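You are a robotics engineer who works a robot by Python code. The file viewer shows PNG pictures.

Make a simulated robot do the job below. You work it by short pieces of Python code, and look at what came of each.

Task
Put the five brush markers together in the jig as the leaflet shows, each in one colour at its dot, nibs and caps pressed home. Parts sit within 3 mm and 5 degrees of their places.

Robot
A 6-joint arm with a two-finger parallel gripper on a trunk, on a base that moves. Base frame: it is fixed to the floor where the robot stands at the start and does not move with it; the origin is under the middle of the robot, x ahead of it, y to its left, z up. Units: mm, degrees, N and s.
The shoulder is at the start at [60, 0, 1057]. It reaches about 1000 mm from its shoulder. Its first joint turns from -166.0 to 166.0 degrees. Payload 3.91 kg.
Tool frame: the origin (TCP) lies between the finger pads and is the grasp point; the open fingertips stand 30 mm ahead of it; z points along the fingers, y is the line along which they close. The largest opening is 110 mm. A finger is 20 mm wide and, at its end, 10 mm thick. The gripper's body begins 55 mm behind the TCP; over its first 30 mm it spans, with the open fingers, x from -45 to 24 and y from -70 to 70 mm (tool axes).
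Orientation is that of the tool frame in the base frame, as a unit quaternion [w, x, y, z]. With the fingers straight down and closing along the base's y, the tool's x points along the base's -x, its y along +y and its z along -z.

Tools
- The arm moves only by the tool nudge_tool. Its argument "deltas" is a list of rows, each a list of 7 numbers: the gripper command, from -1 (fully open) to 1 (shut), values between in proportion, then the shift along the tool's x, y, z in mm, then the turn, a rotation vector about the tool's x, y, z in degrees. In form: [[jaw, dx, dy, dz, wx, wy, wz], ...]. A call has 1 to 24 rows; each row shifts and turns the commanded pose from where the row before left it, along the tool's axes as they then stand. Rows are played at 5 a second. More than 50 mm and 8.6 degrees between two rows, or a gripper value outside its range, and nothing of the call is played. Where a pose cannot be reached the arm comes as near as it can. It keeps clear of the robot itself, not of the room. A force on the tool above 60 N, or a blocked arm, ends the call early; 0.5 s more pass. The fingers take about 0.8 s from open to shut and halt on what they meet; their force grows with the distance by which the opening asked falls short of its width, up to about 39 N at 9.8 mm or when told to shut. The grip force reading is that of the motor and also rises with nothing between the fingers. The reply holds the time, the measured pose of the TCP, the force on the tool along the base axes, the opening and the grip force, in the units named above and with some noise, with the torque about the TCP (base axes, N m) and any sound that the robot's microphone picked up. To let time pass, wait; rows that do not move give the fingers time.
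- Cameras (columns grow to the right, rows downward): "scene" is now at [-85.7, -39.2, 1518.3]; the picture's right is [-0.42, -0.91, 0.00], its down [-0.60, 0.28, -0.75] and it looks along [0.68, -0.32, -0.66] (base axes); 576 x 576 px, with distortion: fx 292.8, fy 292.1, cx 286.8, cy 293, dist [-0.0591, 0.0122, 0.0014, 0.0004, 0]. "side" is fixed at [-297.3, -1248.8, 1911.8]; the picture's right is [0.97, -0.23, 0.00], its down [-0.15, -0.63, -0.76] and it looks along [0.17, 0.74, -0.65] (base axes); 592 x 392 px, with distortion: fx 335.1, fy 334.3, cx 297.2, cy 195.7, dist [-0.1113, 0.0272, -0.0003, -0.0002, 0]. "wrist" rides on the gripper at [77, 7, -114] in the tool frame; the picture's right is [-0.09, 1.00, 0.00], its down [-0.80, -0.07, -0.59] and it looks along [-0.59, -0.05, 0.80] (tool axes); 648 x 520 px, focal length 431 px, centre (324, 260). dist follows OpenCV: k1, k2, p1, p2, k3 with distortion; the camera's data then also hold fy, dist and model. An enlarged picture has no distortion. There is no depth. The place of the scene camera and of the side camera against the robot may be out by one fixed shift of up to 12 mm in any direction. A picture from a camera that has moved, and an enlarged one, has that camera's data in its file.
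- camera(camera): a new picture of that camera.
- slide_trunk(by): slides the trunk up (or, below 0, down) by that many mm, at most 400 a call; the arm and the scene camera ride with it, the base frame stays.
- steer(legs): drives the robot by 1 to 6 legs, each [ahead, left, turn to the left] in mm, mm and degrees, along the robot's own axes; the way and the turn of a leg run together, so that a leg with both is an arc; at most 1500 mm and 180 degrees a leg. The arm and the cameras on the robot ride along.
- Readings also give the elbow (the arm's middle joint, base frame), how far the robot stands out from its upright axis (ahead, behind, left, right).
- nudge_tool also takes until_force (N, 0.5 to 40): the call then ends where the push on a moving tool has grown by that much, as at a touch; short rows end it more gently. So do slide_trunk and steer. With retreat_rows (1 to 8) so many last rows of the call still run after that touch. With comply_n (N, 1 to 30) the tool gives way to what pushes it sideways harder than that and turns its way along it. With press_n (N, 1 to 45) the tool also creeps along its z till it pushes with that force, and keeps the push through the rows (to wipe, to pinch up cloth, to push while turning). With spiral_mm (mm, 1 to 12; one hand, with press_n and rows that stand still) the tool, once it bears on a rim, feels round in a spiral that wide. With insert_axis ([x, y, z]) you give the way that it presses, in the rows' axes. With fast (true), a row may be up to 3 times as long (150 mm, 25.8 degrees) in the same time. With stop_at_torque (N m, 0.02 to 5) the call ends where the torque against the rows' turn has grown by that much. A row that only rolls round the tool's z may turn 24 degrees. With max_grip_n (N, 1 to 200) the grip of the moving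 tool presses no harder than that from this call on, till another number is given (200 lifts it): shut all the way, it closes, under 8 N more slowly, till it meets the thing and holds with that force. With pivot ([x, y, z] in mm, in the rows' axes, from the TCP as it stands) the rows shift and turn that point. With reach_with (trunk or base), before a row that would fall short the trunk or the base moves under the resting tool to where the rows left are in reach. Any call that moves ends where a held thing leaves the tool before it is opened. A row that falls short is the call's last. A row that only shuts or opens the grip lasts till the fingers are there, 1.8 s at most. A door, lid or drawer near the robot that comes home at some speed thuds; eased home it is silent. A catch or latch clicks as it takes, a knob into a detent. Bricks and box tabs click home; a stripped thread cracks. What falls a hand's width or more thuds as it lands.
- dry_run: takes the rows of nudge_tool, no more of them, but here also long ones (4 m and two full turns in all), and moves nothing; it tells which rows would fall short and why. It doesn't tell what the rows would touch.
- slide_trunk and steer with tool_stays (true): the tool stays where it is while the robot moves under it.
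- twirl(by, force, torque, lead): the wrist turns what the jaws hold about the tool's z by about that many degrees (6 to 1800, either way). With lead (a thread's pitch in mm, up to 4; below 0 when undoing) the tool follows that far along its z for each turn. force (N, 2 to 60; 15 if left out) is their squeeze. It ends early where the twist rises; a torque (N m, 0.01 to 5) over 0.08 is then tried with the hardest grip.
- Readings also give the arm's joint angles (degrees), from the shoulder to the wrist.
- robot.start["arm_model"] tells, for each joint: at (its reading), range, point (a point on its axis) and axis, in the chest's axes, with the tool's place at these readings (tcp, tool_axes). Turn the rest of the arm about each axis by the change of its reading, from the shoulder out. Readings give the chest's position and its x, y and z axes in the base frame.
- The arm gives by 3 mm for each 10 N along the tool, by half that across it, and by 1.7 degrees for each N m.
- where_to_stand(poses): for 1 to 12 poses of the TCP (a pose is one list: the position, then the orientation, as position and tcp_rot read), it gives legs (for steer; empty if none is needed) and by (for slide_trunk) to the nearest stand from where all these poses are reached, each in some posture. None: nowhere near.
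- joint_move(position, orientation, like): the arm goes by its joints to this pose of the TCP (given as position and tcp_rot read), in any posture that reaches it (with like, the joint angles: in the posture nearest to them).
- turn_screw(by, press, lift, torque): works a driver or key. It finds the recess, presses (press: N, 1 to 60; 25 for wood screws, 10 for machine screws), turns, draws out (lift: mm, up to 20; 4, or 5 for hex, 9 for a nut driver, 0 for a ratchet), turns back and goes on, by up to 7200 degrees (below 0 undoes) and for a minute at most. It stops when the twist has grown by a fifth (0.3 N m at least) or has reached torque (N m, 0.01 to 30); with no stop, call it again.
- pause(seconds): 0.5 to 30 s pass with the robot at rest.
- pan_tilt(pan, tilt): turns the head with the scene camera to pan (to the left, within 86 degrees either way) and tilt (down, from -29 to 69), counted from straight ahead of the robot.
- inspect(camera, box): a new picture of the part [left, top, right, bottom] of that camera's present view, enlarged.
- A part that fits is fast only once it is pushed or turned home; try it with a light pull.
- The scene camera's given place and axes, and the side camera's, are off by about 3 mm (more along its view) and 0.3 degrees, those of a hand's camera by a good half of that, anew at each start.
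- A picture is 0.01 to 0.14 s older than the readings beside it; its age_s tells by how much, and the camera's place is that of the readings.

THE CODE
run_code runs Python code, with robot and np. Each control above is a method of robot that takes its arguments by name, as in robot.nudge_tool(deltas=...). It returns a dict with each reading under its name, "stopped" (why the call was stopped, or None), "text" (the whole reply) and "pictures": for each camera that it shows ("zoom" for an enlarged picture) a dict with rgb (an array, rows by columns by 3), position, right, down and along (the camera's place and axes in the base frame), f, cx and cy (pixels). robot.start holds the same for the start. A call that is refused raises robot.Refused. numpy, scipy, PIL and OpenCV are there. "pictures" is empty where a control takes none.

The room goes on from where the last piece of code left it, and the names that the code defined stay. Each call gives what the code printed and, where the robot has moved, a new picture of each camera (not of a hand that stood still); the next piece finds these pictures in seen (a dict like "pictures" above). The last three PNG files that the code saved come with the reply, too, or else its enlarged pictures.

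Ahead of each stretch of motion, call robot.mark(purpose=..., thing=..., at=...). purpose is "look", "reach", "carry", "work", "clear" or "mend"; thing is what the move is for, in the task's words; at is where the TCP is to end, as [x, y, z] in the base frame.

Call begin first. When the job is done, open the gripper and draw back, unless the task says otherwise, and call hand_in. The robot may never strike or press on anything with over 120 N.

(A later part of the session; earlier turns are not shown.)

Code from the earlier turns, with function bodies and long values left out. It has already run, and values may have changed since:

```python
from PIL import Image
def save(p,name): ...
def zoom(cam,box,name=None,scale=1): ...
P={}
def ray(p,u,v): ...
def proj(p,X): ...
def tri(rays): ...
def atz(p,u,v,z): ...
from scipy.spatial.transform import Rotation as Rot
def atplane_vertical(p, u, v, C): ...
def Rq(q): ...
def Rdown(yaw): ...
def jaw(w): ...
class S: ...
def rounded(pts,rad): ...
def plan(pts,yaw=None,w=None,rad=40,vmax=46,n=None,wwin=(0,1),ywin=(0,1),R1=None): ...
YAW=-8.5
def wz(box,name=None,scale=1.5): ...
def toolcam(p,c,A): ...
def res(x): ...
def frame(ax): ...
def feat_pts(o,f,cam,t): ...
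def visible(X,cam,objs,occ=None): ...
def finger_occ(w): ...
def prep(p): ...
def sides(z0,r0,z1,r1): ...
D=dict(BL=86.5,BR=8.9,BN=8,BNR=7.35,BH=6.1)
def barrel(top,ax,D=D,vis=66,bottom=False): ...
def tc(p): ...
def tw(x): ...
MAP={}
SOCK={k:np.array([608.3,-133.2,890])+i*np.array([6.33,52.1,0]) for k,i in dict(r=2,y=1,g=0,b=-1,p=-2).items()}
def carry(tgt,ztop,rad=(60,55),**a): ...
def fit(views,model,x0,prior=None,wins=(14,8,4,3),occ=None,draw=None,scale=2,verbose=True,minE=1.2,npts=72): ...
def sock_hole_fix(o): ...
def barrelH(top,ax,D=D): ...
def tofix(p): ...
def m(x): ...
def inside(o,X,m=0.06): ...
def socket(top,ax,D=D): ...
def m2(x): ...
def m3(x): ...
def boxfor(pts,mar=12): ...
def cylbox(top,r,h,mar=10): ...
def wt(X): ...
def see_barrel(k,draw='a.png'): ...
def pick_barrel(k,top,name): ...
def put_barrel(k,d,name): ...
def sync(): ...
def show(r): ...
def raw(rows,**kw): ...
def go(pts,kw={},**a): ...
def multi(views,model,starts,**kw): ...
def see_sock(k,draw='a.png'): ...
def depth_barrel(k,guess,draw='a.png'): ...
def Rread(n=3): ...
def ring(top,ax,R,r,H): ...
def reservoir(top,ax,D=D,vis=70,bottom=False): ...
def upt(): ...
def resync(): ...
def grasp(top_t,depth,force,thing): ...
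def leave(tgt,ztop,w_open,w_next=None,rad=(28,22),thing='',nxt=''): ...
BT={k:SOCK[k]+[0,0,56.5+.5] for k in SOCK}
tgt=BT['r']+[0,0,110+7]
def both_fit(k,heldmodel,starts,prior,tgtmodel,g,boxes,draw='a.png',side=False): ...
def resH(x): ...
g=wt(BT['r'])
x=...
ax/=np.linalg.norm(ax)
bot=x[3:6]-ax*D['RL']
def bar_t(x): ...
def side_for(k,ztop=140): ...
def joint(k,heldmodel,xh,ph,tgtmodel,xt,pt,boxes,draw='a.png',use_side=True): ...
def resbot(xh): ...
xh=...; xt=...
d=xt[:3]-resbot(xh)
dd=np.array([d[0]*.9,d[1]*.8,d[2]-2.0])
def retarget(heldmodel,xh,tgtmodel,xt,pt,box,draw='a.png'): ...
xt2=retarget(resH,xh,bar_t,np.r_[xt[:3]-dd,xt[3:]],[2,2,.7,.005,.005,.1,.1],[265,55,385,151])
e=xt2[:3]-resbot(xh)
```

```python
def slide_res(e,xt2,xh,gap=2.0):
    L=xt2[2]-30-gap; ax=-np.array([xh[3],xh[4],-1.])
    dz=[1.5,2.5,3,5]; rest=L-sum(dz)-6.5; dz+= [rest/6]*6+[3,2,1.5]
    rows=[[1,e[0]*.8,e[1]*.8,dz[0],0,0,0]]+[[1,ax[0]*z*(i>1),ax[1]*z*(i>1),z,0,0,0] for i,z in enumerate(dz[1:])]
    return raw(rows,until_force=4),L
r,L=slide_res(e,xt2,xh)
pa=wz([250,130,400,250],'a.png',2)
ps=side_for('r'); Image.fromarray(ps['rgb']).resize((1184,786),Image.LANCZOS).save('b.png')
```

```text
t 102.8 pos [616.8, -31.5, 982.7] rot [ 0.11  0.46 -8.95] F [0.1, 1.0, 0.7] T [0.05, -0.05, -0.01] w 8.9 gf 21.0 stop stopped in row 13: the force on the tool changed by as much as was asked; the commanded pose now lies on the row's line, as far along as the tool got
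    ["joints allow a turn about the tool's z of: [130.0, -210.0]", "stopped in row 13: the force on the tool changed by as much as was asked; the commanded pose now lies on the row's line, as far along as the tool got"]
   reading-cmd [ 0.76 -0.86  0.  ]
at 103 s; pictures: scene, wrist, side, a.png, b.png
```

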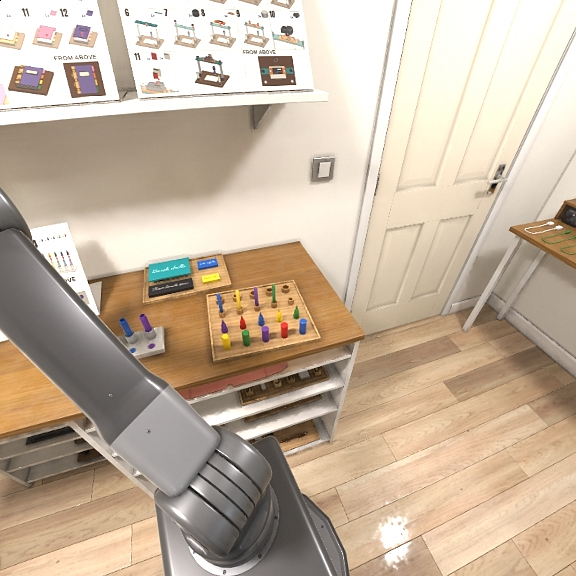

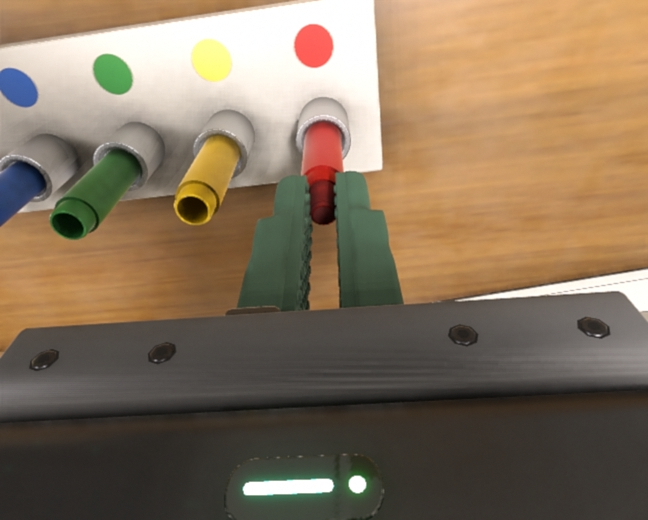

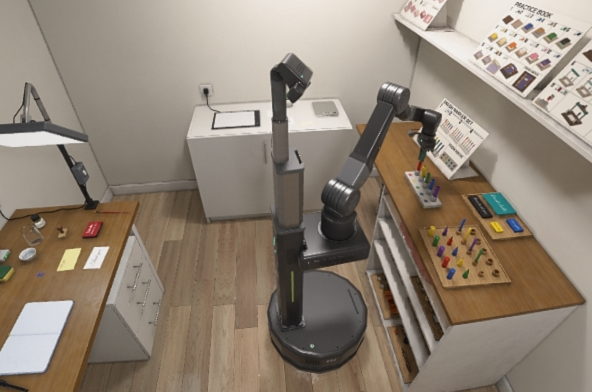

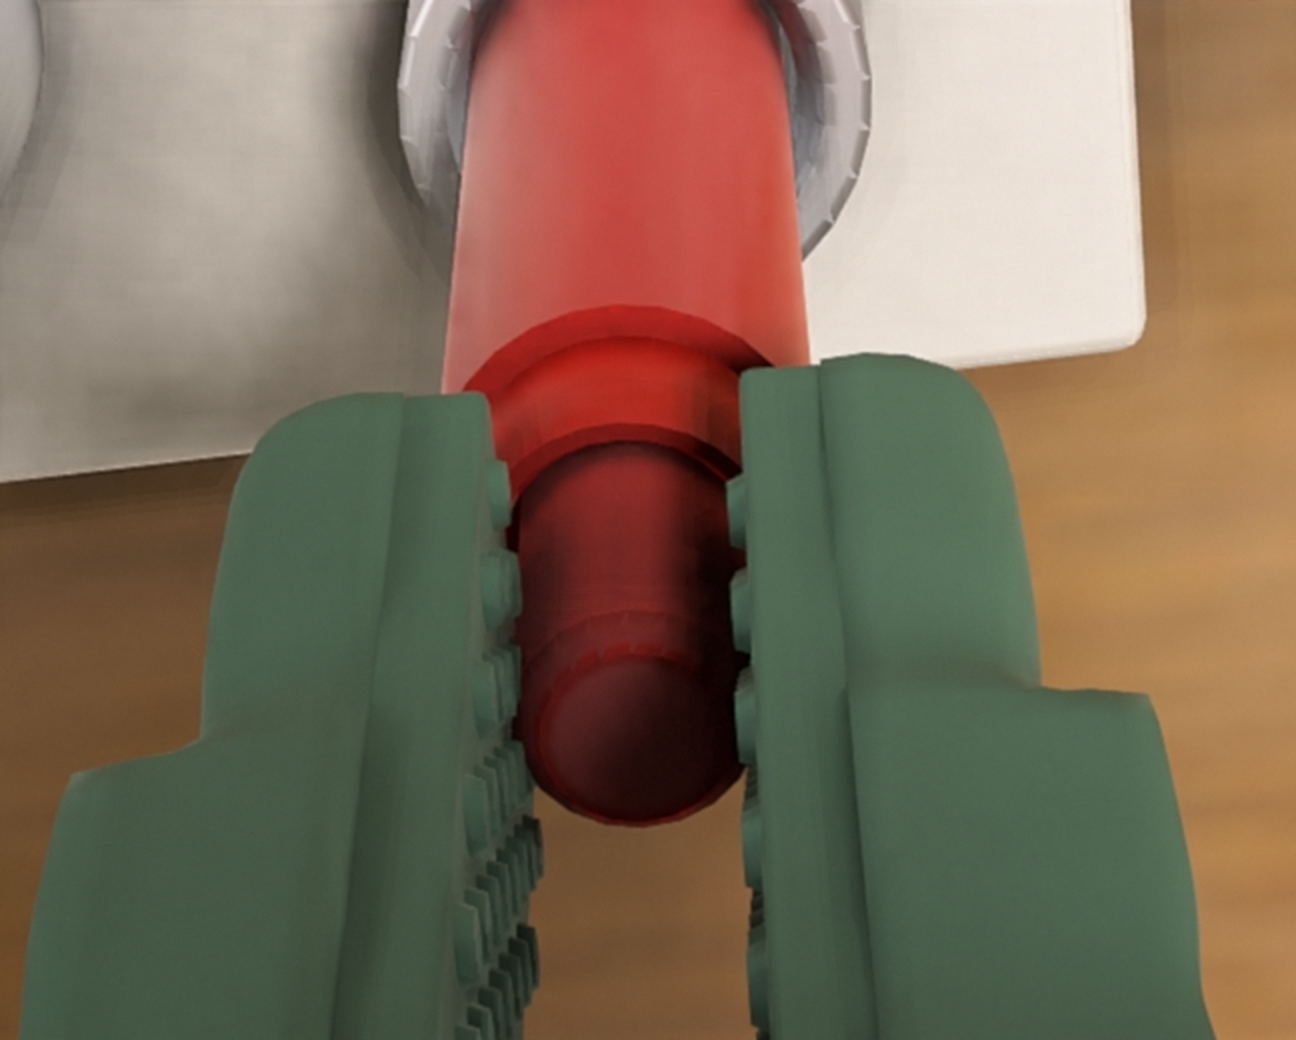

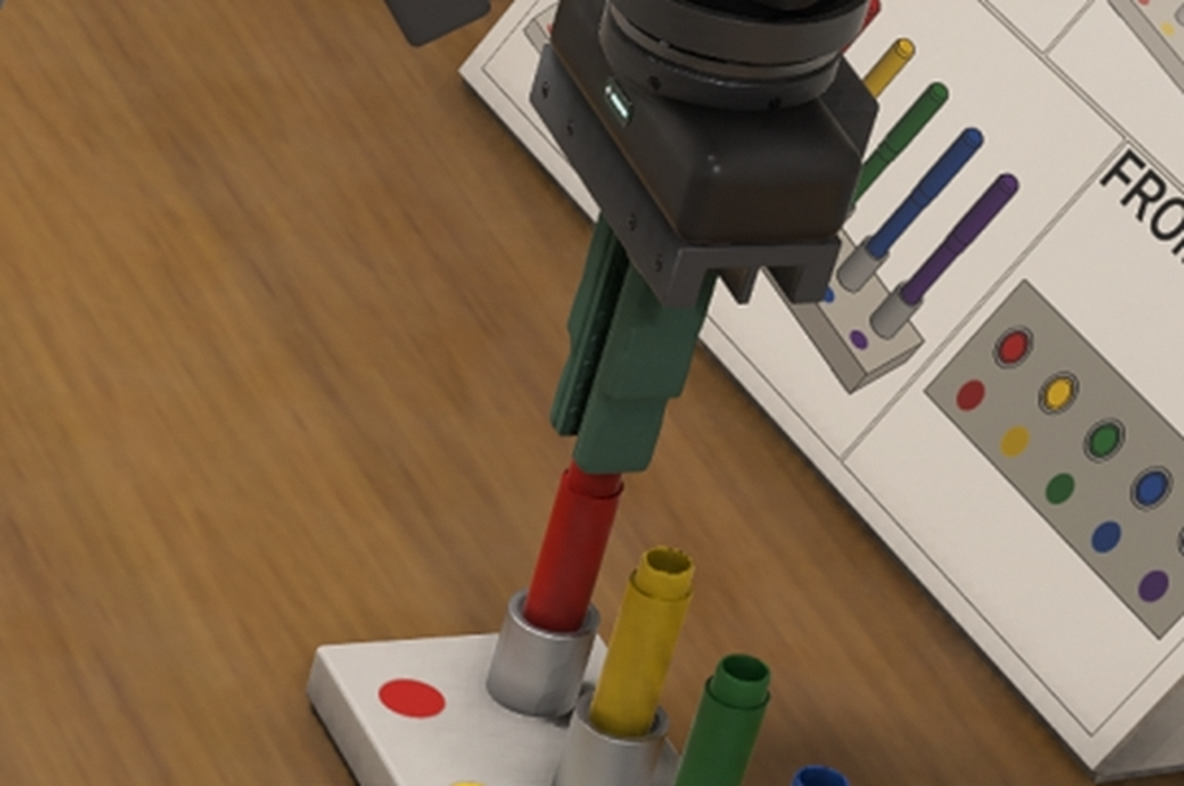

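```python
xt3=retarget(resH,xh,bar_t,np.r_[-1.2,0,34.4,xt2[3:]],[2,2,1.5,.005,.005,.1,.1],[250,90,400,230],draw='a.png')
print('protrusion',xt3[2]-xh[2])
def leave(tgt,ztop,w_open,w_next=None,rad=(28,22),thing='',nxt='',after=None):
    p=S.pos.copy()
    robot.mark(purpose='clear',thing=thing,at=[float(p[0]),float(p[1]),ztop])
    r=robot.nudge_tool(deltas=[[jaw(w_open),0,0,0,0,0,0]]); S.jaw=jaw(w_open); show(r)
    S.pos[2]=r['position'][2]; S.pos[:2]=.5*S.pos[:2]+.5*np.array(r['position'][:2]); p=S.pos.copy()
    S.R=Rot.from_quat([S.R.as_quat(),Rread(2).as_quat()]).mean()
    if after: after()
    robot.mark(purpose='reach',thing=nxt,at=np.round(tgt,1).tolist())
    return go([[p[0],p[1],ztop],[tgt[0],tgt[1],ztop],tgt],rad=list(rad),w=w_next,wwin=(.3,.7),yaw=YAW,ywin=(.2,.8))
def after_res():
    P['ar']=wz([250,90,400,230]); oc=finger_occ(S.last['gripper_width'])
    def mdl(x):
        o=bar_t(x[:7]); return o+[reservoir([x[0]+x[8],x[1]+x[9],x[2]-x[7]],o[0]['ax'],vis=13)]
    x=multi([tc(P['ar'])],mdl,[np.r_[xt3,h,0,0] for h in (8,11,15)],prior=[2,2,1.5,.005,.005,.2,.2,3,.5,.5],wins=(10,6,4,3),occ=oc,draw='b.png',scale=1.3)
    x=fit([tc(P['ar'])],mdl,x,prior=[2,2,1.5,.005,.005,.2,.2,3,.5,.5],wins=(3,),occ=oc,draw='b.png',scale=1.3)
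    print('  stands out',x[7])
def res_holder(x,k=None):
    a=np.array([x[3],x[4],-1.]); u=upt()
    return [reservoir(x[:3],a),ring(x[:3]-a*D['HT']+[x[5],x[6],0],u,D['HR'],D['Hr'],D['HH'])]
def see_res(k,draw='c.png'):
    g=wt(MAP['R'+k]); p=tc(wz(cylbox(g,8,92))); oc=finger_occ(S.last['gripper_width']); u=upt()
    x=multi([p],res_holder,[np.r_[g+[dx,dy,0],u[:2],0,0] for dx,dy in ((0,0),(2,2),(-2,2),(2,-2),(-2,-2))],prior=[3,3,1,.005,.005,.1,.1],wins=(14,8,4,3),occ=oc)
    x=fit([p],res_holder,x,prior=[3,3,1,.005,.005,.1,.1],wins=(3,),occ=oc,draw=draw,scale=1.2)
    print('  expected',g,'found',x[:3]); return x[:3]
for k in 'rygbp': MAP['R'+k][2]=939.0
r=leave(MAP['Ry']+[0,0,52],1022,26,w_next=28,rad=(24,26),thing='red reservoir',nxt='yellow reservoir',after=after_res)
top=see_res('y')
```

```text
target [-1.9   0.54 34.35 -0.01  0.01 -0.6  -0.42] [189.     0.37   0.78]
protrusion 13.855553476688833
t 103.5 pos [617.2, -31.3, 982.7] rot [ 0.11  0.34 -8.83] F [-0.7, -1.0, -0.4] T [-0.02, -0.02, -0.02] w 26.3 gf 0.1 stop None
    ['mean force: [0.0, 0.03, 0.29]', "joints allow a turn about the tool's z of: [130.0, -210.0]"]
  fit [-1.33 -0.69 35.06 -0.01 -0.   -0.97  0.35  9.59 -0.05  0.6 ] n 391 med 0.28 inl 0.87
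  stands out 9.592359385977403
t 107.5 pos [591.1, -504.3, 992.5] rot [-0.11 -0.11 -8.26] F [-1.3, 0.7, -0.1] T [-0.01, 0.0, -0.01] w 28.4 gf 0.0 stop None
    ["joints allow a turn about the tool's z of: [170.0, -160.0]"]
   reading-cmd [0.32 2.5  1.5 ]
  fit [ 0.02 -2.28 51.02 -0.01 -0.   -0.01  0.01] n 307 med 0.21 inl 0.96
  expected [-0.05 -2.52 53.5 ] found [ 0.02 -2.28 51.02]
at 108 s; pictures: scene, wrist, side, a.png, b.png, c.png
```

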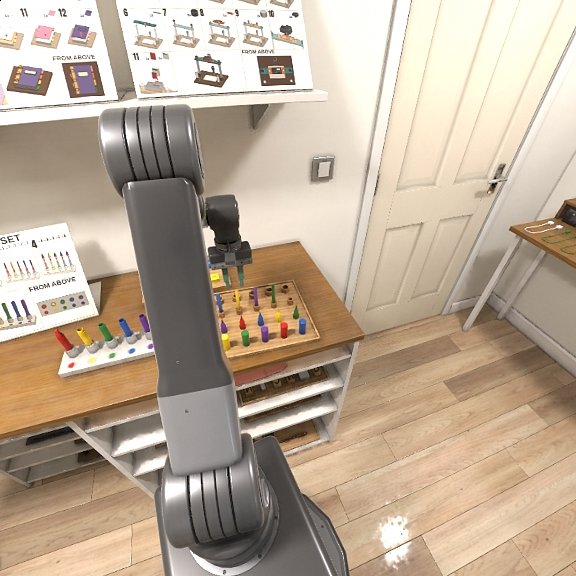

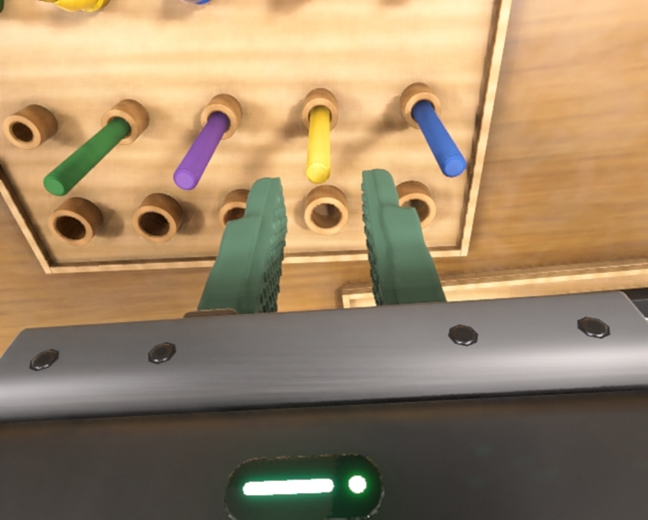

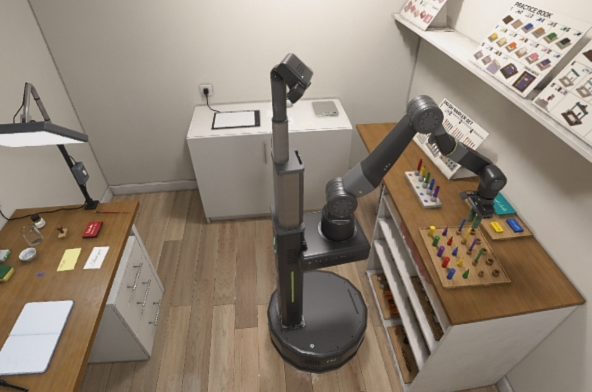

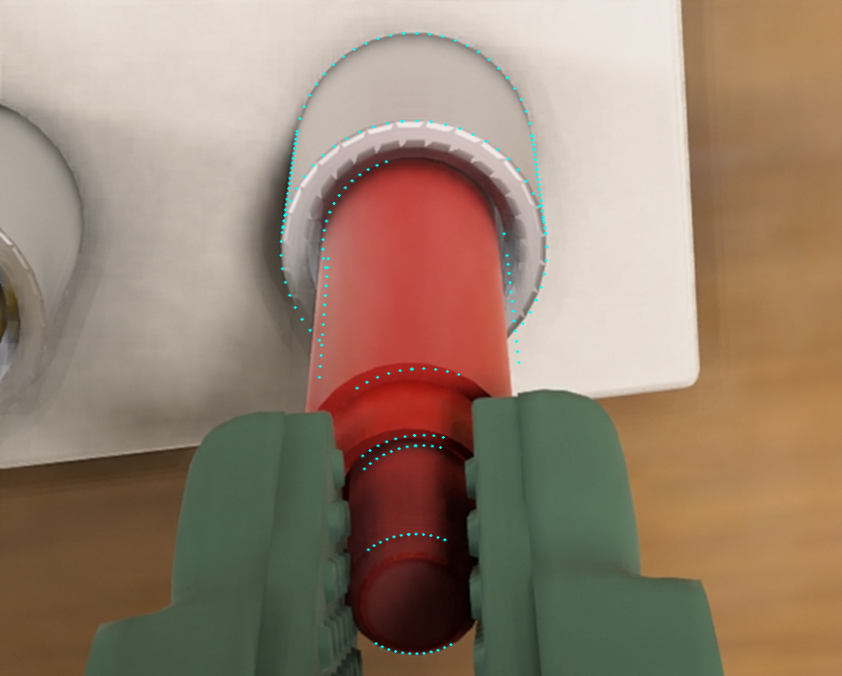

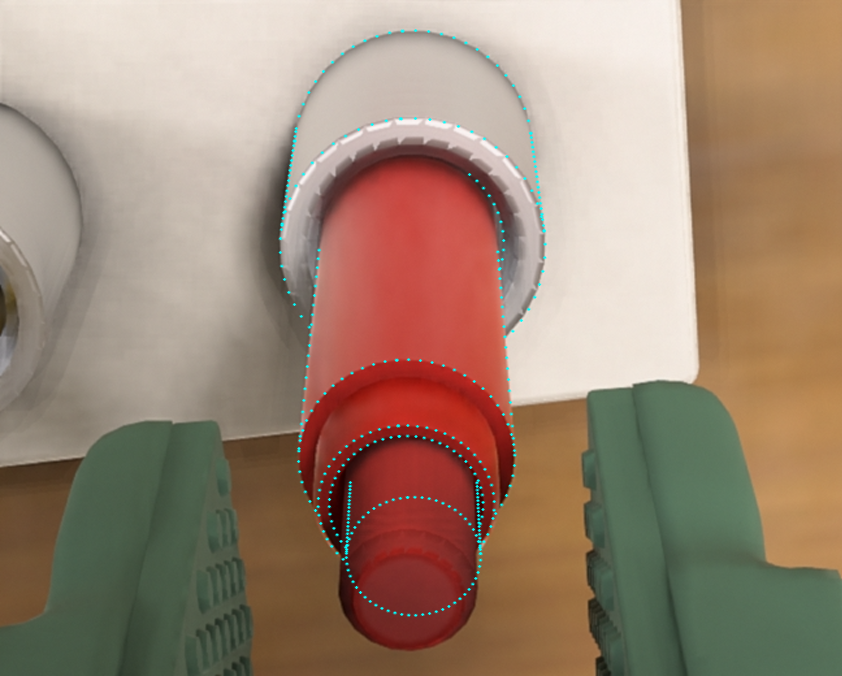

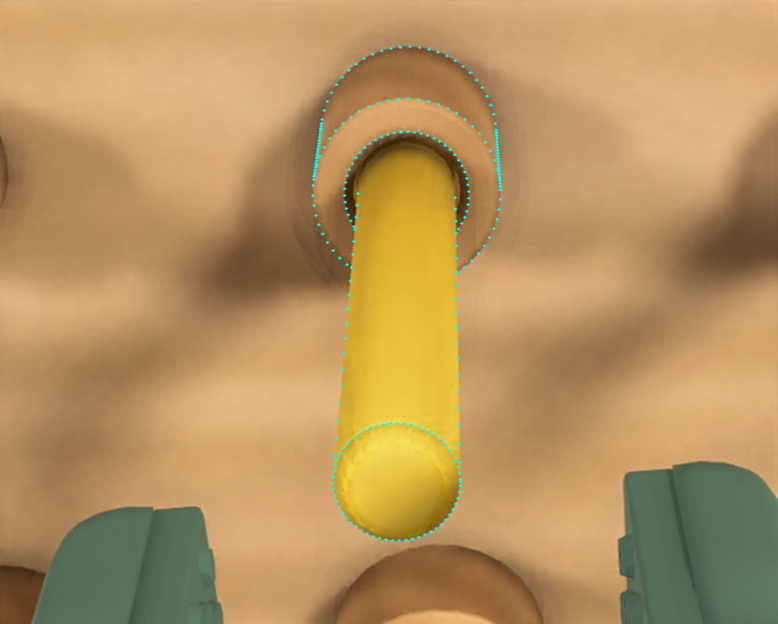

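```python
for k in 'rygbp': MAP['R'+k][2]=940.0
def fetch_res(k,top,name):
    r=grasp(top,11,15,name); assert 8<r['gripper_width']<11.5 and not r['stopped']
    tgt=BT[k]+[-1.0,0,110+9]
    robot.mark(purpose='carry',thing=name,at=tgt.round(1).tolist())
    r=carry(tgt,1094,rad=(62,26))
    return aim_res(k)
def aim_res(k):
    oc=finger_occ(S.last['gripper_width']); b1=[265,100,385,230]; b2=[265,50,385,146]
    v1=tc(wz(b1)); v2=tc(wz(b2)); g=wt(BT[k]); u=upt(); g=g-np.array([u[0],u[1],0])*g[2]
    xh=multi([v1],lambda x:[resH(x)],[[dx,0,19.5,tx,0] for dx in (-2,-.7,.7,2) for tx in (-.015,0,.015)],prior=[1,.5,.7,.02,.02],wins=(8,5,3),occ=oc); qh=fit.q
    hm=dict(resH(xh),feats=[]); pt=[2,2,1,.01,.01,.2,.2]
    xt=multi([v2],lambda x:bar_t(x)+[hm],[np.r_[g+[dx,dy,0],0,0,0,0] for dx in (-2,0,2) for dy in (-2,0,2)],prior=pt,wins=(10,6,4,3),occ=oc); qt=fit.q
    print('  q',np.round(qh,2),np.round(qt,2),'expected',g)
    xt,xh=joint(k,resH,xh,[1,.5,.7,.02,.02],bar_t,xt,pt,[b1,b2],draw='a.png')
    d=xt[:3]-resbot(xh); print('  delta',d,'tilt',np.degrees(xh[3:5])); return xt,xh,d
xt,xh,d=fetch_res('y',top,'yellow reservoir')
```

```text
t 109.8 pos [590.9, -508.0, 960.7] rot [ 0.    0.11 -8.26] F [0.5, 0.2, 0.3] T [0.03, -0.01, -0.01] w 9.3 gf 22.4 stop None
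    ['mean force: [-0.25, 0.11, 0.03]', "joints allow a turn about the tool's z of: [170.0, -160.0]"]
   reading-cmd [0.48 1.05 1.72]
t 113.9 pos [613.0, -82.6, 1061.9] rot [-0.11  0.   -8.26] F [-0.1, -0.1, 0.3] T [0.0, 0.02, -0.02] w 9.3 gf 22.1 stop None
    ["joints allow a turn about the tool's z of: [130.0, -210.0]"]
   reading-cmd [ 0.05  0.66 -4.14]
  q [109.     0.15   0.94] [354.     0.39   0.8 ] expected [ -1.02  -0.29 114.86]
  wrist only [  0.01  -0.26 115.63  -0.     0.    -0.94  -0.2   -0.28  -0.01  19.7   -0.    -0.01] [677.     0.27   0.89] 
  with side  [  0.15  -0.25 115.11  -0.    -0.    -0.99  -0.19  -0.74  -0.07  20.48  -0.    -0.01  -2.36   2.99] [1146.      0.32    0.82] [448.     0.39   0.72]
  delta [ 0.51 -1.5   3.74] tilt [-0.24 -0.83]
at 114 s; pictures: scene, wrist, side
```

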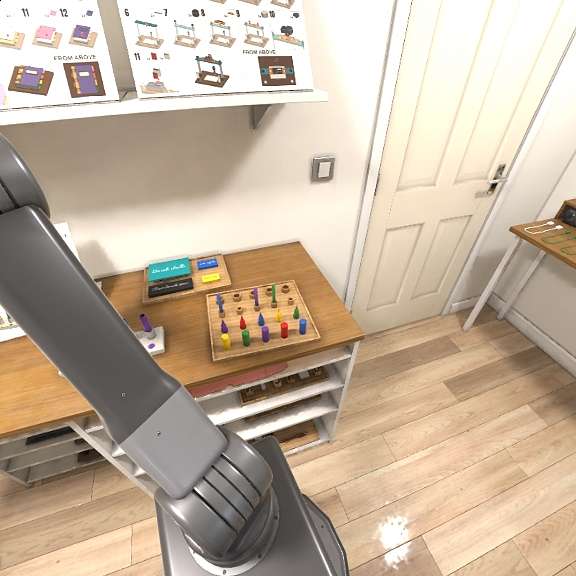

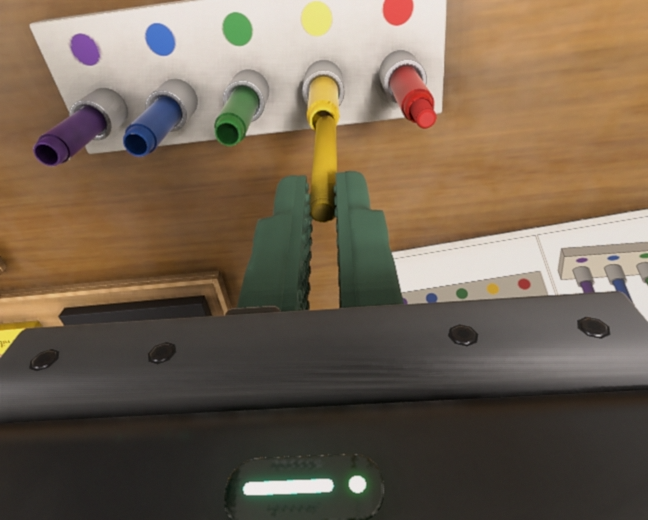

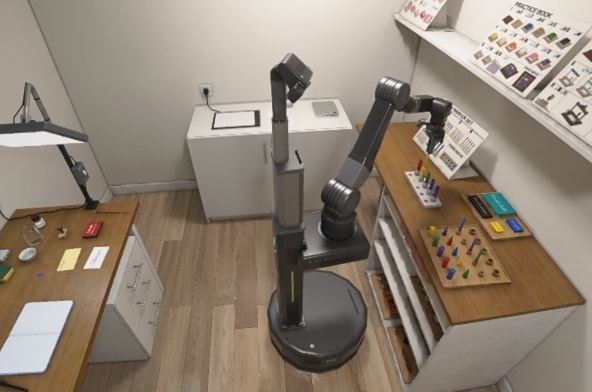

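```python
def slide_res(k,xt,xh,d,name):
    L=d[2]+D['RL']-14.5   # travel to the barrel's floor
    ax=-np.array([xh[3],xh[4],-1.])
    robot.mark(purpose='carry',thing=name,at=tw([d[0],d[1],L]).round(1).tolist())
    a=max(.6,d[2]-1.5)
    rows=[[1,d[0]*.55,d[1]*.5,a*.35,0,0,0],[1,d[0]*.35,d[1]*.3,a*.65,0,0,0]]
    dz=[2.5,3,5]; end=[3.5,2.5,1.5,1.2,1.2,1.2,1.0]; rest=L+3.2-a-sum(dz)-sum(end); dz+=[rest/6]*6+end
    rows+=[[1,ax[0]*z*(i>1),ax[1]*z*(i>1),z,0,0,0] for i,z in enumerate(dz)]
    z0=S.last['position'][2]; r=raw(rows,until_force=4)
    print('  went',z0-r['position'][2],'of',L); return z0-r['position'][2]-L
def after_pic(name='b.png'):
    def f(): wz([250,90,400,230],name,1.0)
    return f
miss=slide_res('y',xt,xh,d,'yellow reservoir')
assert abs(miss)<3
r=leave(MAP['Rg']+[0,0,54],1022,26,w_next=28,rad=(24,26),thing='yellow reservoir',nxt='green reservoir',after=after_pic())
top=see_res('g')
```

```text
t 119.3 pos [612.6, -82.5, 984.2] rot [-0.23  0.23 -8.26] F [0.6, -1.3, 1.4] T [-0.05, -0.05, 0.02] w 9.3 gf 21.9 stop stopped in row 18: the force on the tool changed by as much as was asked; the commanded pose now lies on the row's line, as far along as the tool got
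    ["joints allow a turn about the tool's z of: [130.0, -210.0]", "stopped in row 18: the force on the tool changed by as much as was asked; the commanded pose now lies on the row's line, as far along as the tool got"]
   reading-cmd [0.43 0.75 0.  ]
  went 77.70000000000005 of 80.14193017271428
t 120.2 pos [612.6, -83.0, 984.4] rot [-0.23  0.23 -8.26] F [0.1, 0.1, -0.3] T [0.01, -0.01, 0.03] w 25.9 gf 0.1 stop None
    ['mean force: [-0.06, -0.29, 0.22]', "joints allow a turn about the tool's z of: [130.0, -210.0]"]
t 123.8 pos [568.5, -619.8, 994.4] rot [ 0.11 -0.23 -8.38] F [0.4, 0.1, 0.9] T [-0.04, -0.04, -0.01] w 29.4 gf 0.0 stop None
    ["joints allow a turn about the tool's z of: [180.0, -150.0]"]
   reading-cmd [-2.12 -2.47  0.4 ]
  fit [-1.9   3.08 54.88 -0.01  0.   -0.   -0.01] n 305 med 0.19 inl 0.98
  expected [-1.73  2.76 54.4 ] found [-1.9   3.08 54.88]
at 124 s; pictures: scene, wrist, side, b.png, c.png
```

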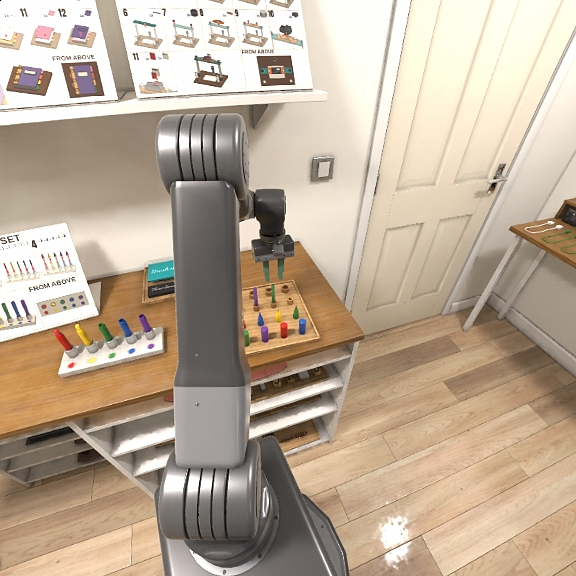

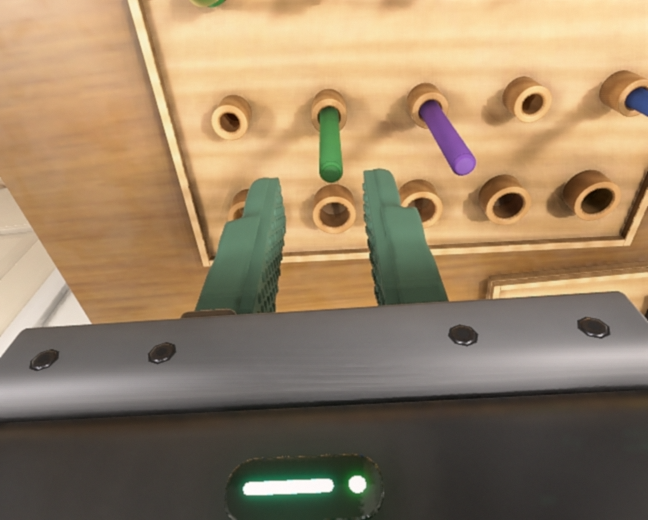

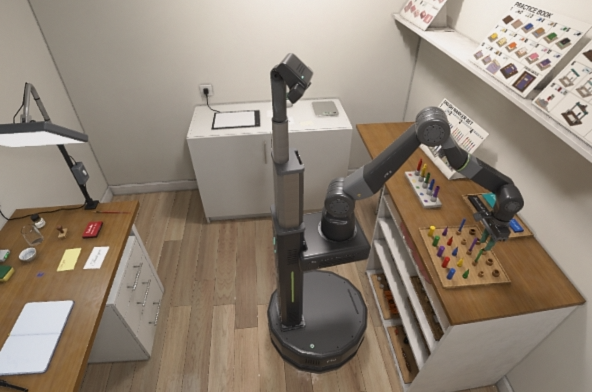

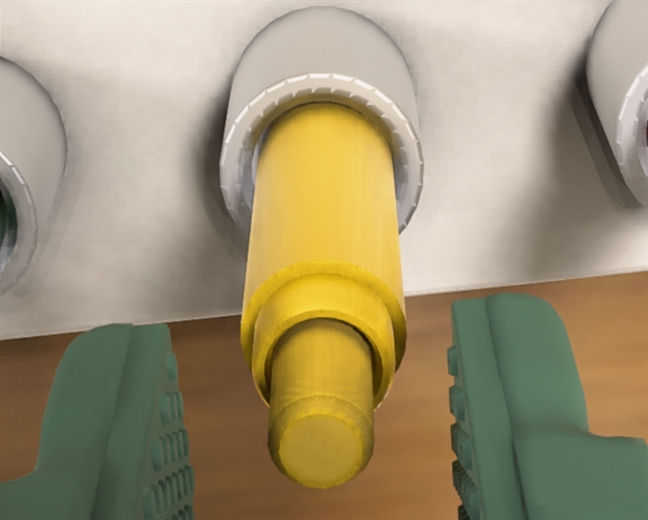

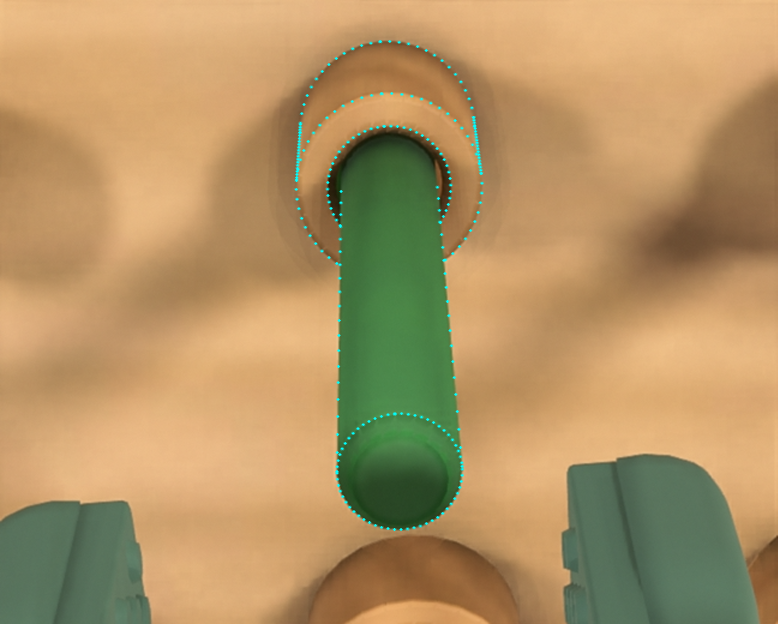

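```python
def joint(k,heldmodel,xh,ph,tgtmodel,xt,pt,boxes,draw='a.png',use_side=True):
    w=S.last['gripper_width']; oc=finger_occ(w); vs=[tc(wz(b)) for b in boxes]; nt=len(xt); nh=len(xh)
    mdl=lambda x:tgtmodel(x[:nt])+[heldmodel(x[nt:nt+nh])]
    x=fit(vs,mdl,[*xt,*xh],prior=list(pt)+list(ph),wins=(6,4,3),occ=oc,verbose=False); q0=fit.q
    if not use_side: return x[:nt],x[nt:nt+nh]
    sv=tofix(side_for(k)); sv['sh']=0
    objs=mdl(x)
    sh=multi([sv],lambda s:objs,[[a,b] for a in (-3.5,-2,-.5) for b in (1.5,3,4.5)],prior=[3,3],wins=(4,3),occ=oc); qs=fit.q
    sv['sh']=nt+nh; sv['wk']=.8
    x2=fit(vs+[sv],mdl,[*x,*sh],prior=list(pt)+list(ph)+[5,5],wins=(4,3),occ=oc,draw=draw,scale=1.0,verbose=False)
    print('  wrist only',x,np.round(q0,2),'\n  with side ',x2,np.round(fit.q,2),np.round(qs,2))
    return x2[:nt],x2[nt:nt+nh]
for k in BT: BT[k]=BT[k]+[0,0,0]
def fetch_res(k,top,name):
    r=grasp(top,11,15,name); assert 8<r['gripper_width']<11.5 and not r['stopped']
    S.pos=.5*S.pos+.5*np.array(r['position'])
    tgt=BT[k]+[-1.0,0,110+11]
    robot.mark(purpose='carry',thing=name,at=tgt.round(1).tolist())
    r=carry(tgt,1096,rad=(62,26))
    return aim_res(k)
xt,xh,d=fetch_res('g',top,'green reservoir')
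```

```text
t 126.8 pos [571.5, -615.2, 957.9] rot [ 0.    0.11 -8.49] F [1.8, -1.2, 0.2] T [-0.12, -0.1, 0.0] w 9.2 gf 22.3 stop None
    ['mean force: [-0.04, -0.08, 0.14]', "joints allow a turn about the tool's z of: [180.0, -150.0]"]
   reading-cmd [-1.46 -0.64 -0.22]
t 131.2 pos [605.1, -135.8, 1068.6] rot [ 0.    0.23 -8.49] F [0.7, -0.2, -0.7] T [0.02, 0.0, 0.02] w 9.2 gf 21.6 stop None
    ["joints allow a turn about the tool's z of: [130.0, -200.0]"]
   reading-cmd [-1.77 -0.49  0.56]
  q [103.     0.13   0.96] [380.     0.22   0.9 ] expected [ -3.16   0.93 121.56]
  wrist only [ -2.52   0.59 121.93  -0.01   0.    -0.35   0.11   0.78   0.08  19.29   0.02   0.02] [724.     0.19   0.92] 
  with side  [ -2.43   0.59 121.63  -0.01   0.    -0.32   0.13   0.32   0.03  20.05   0.02   0.02  -1.76   3.26] [1218.      0.26    0.88] [497.     0.58   0.71]
  delta [-0.86  1.98 10.71] tilt [1.19 0.9 ]
at 131 s; pictures: scene, wrist, side, a.png
```

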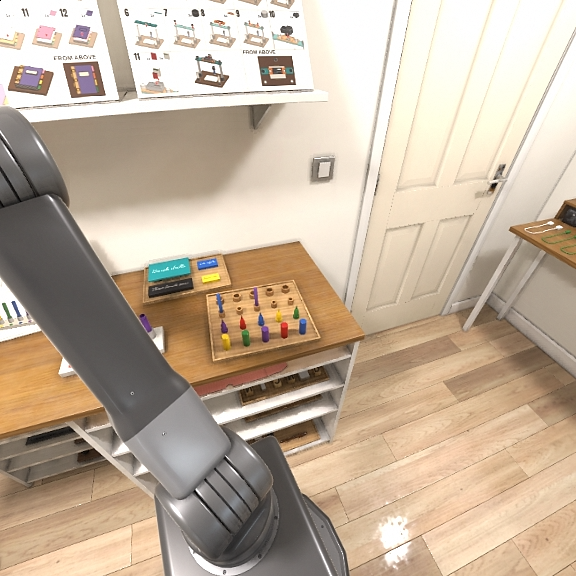

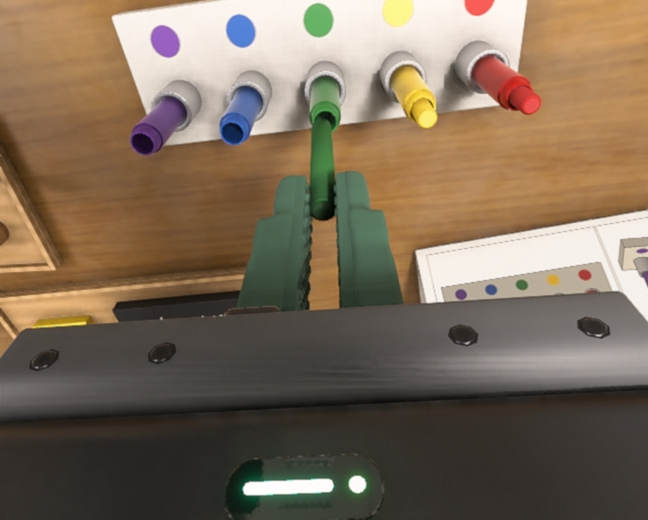

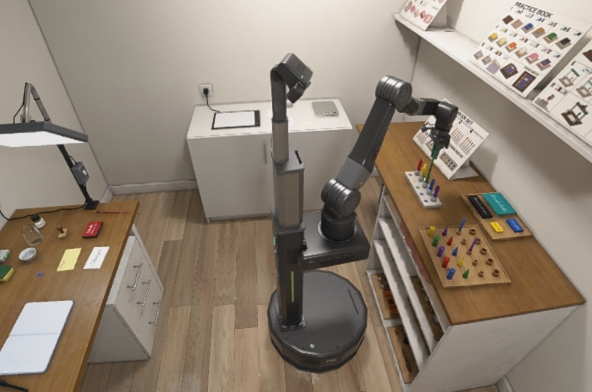

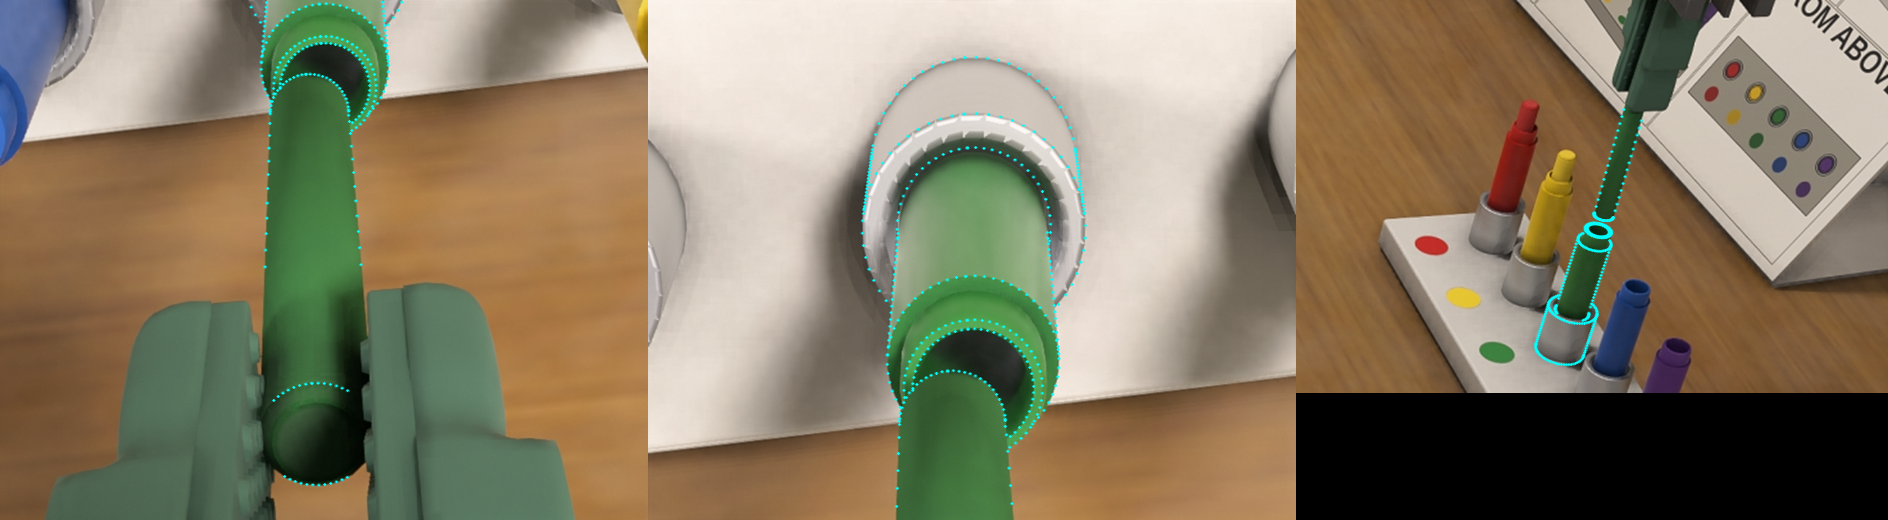

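```python
def slide_res(k,xt,xh,d,name):
    L=d[2]+D['RL']-15.0
    u=upt(); ax=-(.5*np.array([xh[3],xh[4],-1.])+.5*np.array([u[0],u[1],-1.]))
    robot.mark(purpose='carry',thing=name,at=tw([d[0],d[1],L]).round(1).tolist())
    a=max(.6,d[2]-1.5)
    rows=[[1,d[0]*.55,d[1]*.5,a*.35,0,0,0],[1,d[0]*.35,d[1]*.35,a*.65,0,0,0]]
    dz=[2.5,3,5]; end=[3.5,2.5,1.5,1.2,1.2,1.2,1.2]; rest=L+3.5-a-sum(dz)-sum(end); dz+=[rest/6]*6+end
    rows+=[[1,ax[0]*z*(i>1),ax[1]*z*(i>1),z,0,0,0] for i,z in enumerate(dz)]
    z0=S.last['position'][2]; r=raw(rows,until_force=4)
    print('  went',z0-r['position'][2],'of',L); return z0-r['position'][2]-L
miss=slide_res('g',xt,xh,d,'green reservoir')
assert abs(miss)<3
r=leave(MAP['Rb']+[0,0,54],1022,26,w_next=28,rad=(24,26),thing='green reservoir',nxt='blue reservoir',after=after_pic())
top=see_res('b')
assert fit.q[2]>.88 and np.abs(top[:2]).max()<6
xt,xh,d=fetch_res('b',top,'blue reservoir')
```

```text
t 136.3 pos [607.9, -133.6, 983.3] rot [-0.23 -0.11 -8.49] F [0.1, -0.6, 0.7] T [-0.01, -0.03, -0.03] w 9.2 gf 21.9 stop stopped in row 17: the force on the tool changed by as much as was asked; the commanded pose now lies on the row's line, as far along as the tool got
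    ["joints allow a turn about the tool's z of: [130.0, -200.0]", "stopped in row 17: the force on the tool changed by as much as was asked; the commanded pose now lies on the row's line, as far along as the tool got"]
   reading-cmd [-0.82  0.86  0.  ]
  went 85.29999999999995 of 86.60895067808417
t 136.8 pos [608.0, -134.7, 982.4] rot [-0.23  0.   -8.49] F [-0.1, 0.0, -0.1] T [0.01, 0.01, 0.02] w 26.1 gf 0.1 stop None
    ['mean force: [-0.25, -0.04, 0.21]', "joints allow a turn about the tool's z of: [130.0, -200.0]"]
t 140.6 pos [601.1, -451.6, 995.3] rot [ 0.23  0.   -8.38] F [-0.2, -0.3, -0.5] T [0.01, -0.04, -0.03] w 32.4 gf 0.0 stop None
    ["joints allow a turn about the tool's z of: [170.0, -170.0]"]
   reading-cmd [0.13 0.05 1.3 ]
  fit [-0.1   0.54 56.08 -0.    0.    0.    0.02] n 303 med 0.19 inl 0.96
  expected [ 0.12 -0.07 55.3 ] found [-0.1   0.54 56.08]
t 143.2 pos [600.4, -450.1, 956.0] rot [ 0.11  0.11 -8.38] F [0.0, 1.2, 2.0] T [-0.04, -0.04, 0.03] w 9.1 gf 22.7 stop None
    ['mean force: [-0.07, -0.01, 0.0]', "joints allow a turn about the tool's z of: [170.0, -170.0]"]
   reading-cmd [-0.75  1.04 -0.92]
t 146.6 pos [600.2, -188.9, 1069.0] rot [ 0.11  0.11 -8.38] F [0.4, 0.7, 0.4] T [0.02, 0.03, 0.03] w 9.0 gf 22.6 stop None
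    ["joints allow a turn about the tool's z of: [140.0, -200.0]"]
   reading-cmd [-0.6  -1.54  0.96]
  q [98.    0.21  0.96] [386.     0.27   0.82] expected [ -1.61   1.54 121.96]
  wrist only [ -0.65   1.02 121.42  -0.01   0.    -0.29  -0.01  -1.01   0.05  17.75  -0.01   0.01] [705.     0.22   0.88] 
  with side  [ -0.5    1.03 120.91  -0.01   0.    -0.16   0.05  -1.59  -0.02  18.68  -0.01   0.01  -1.64   2.91] [1198.      0.32    0.87] [493.     0.67   0.72]
  delta [-0.02  1.8  11.34] tilt [-0.71  0.47]
at 147 s; pictures: scene, wrist, side, b.png, c.png, a.png
```

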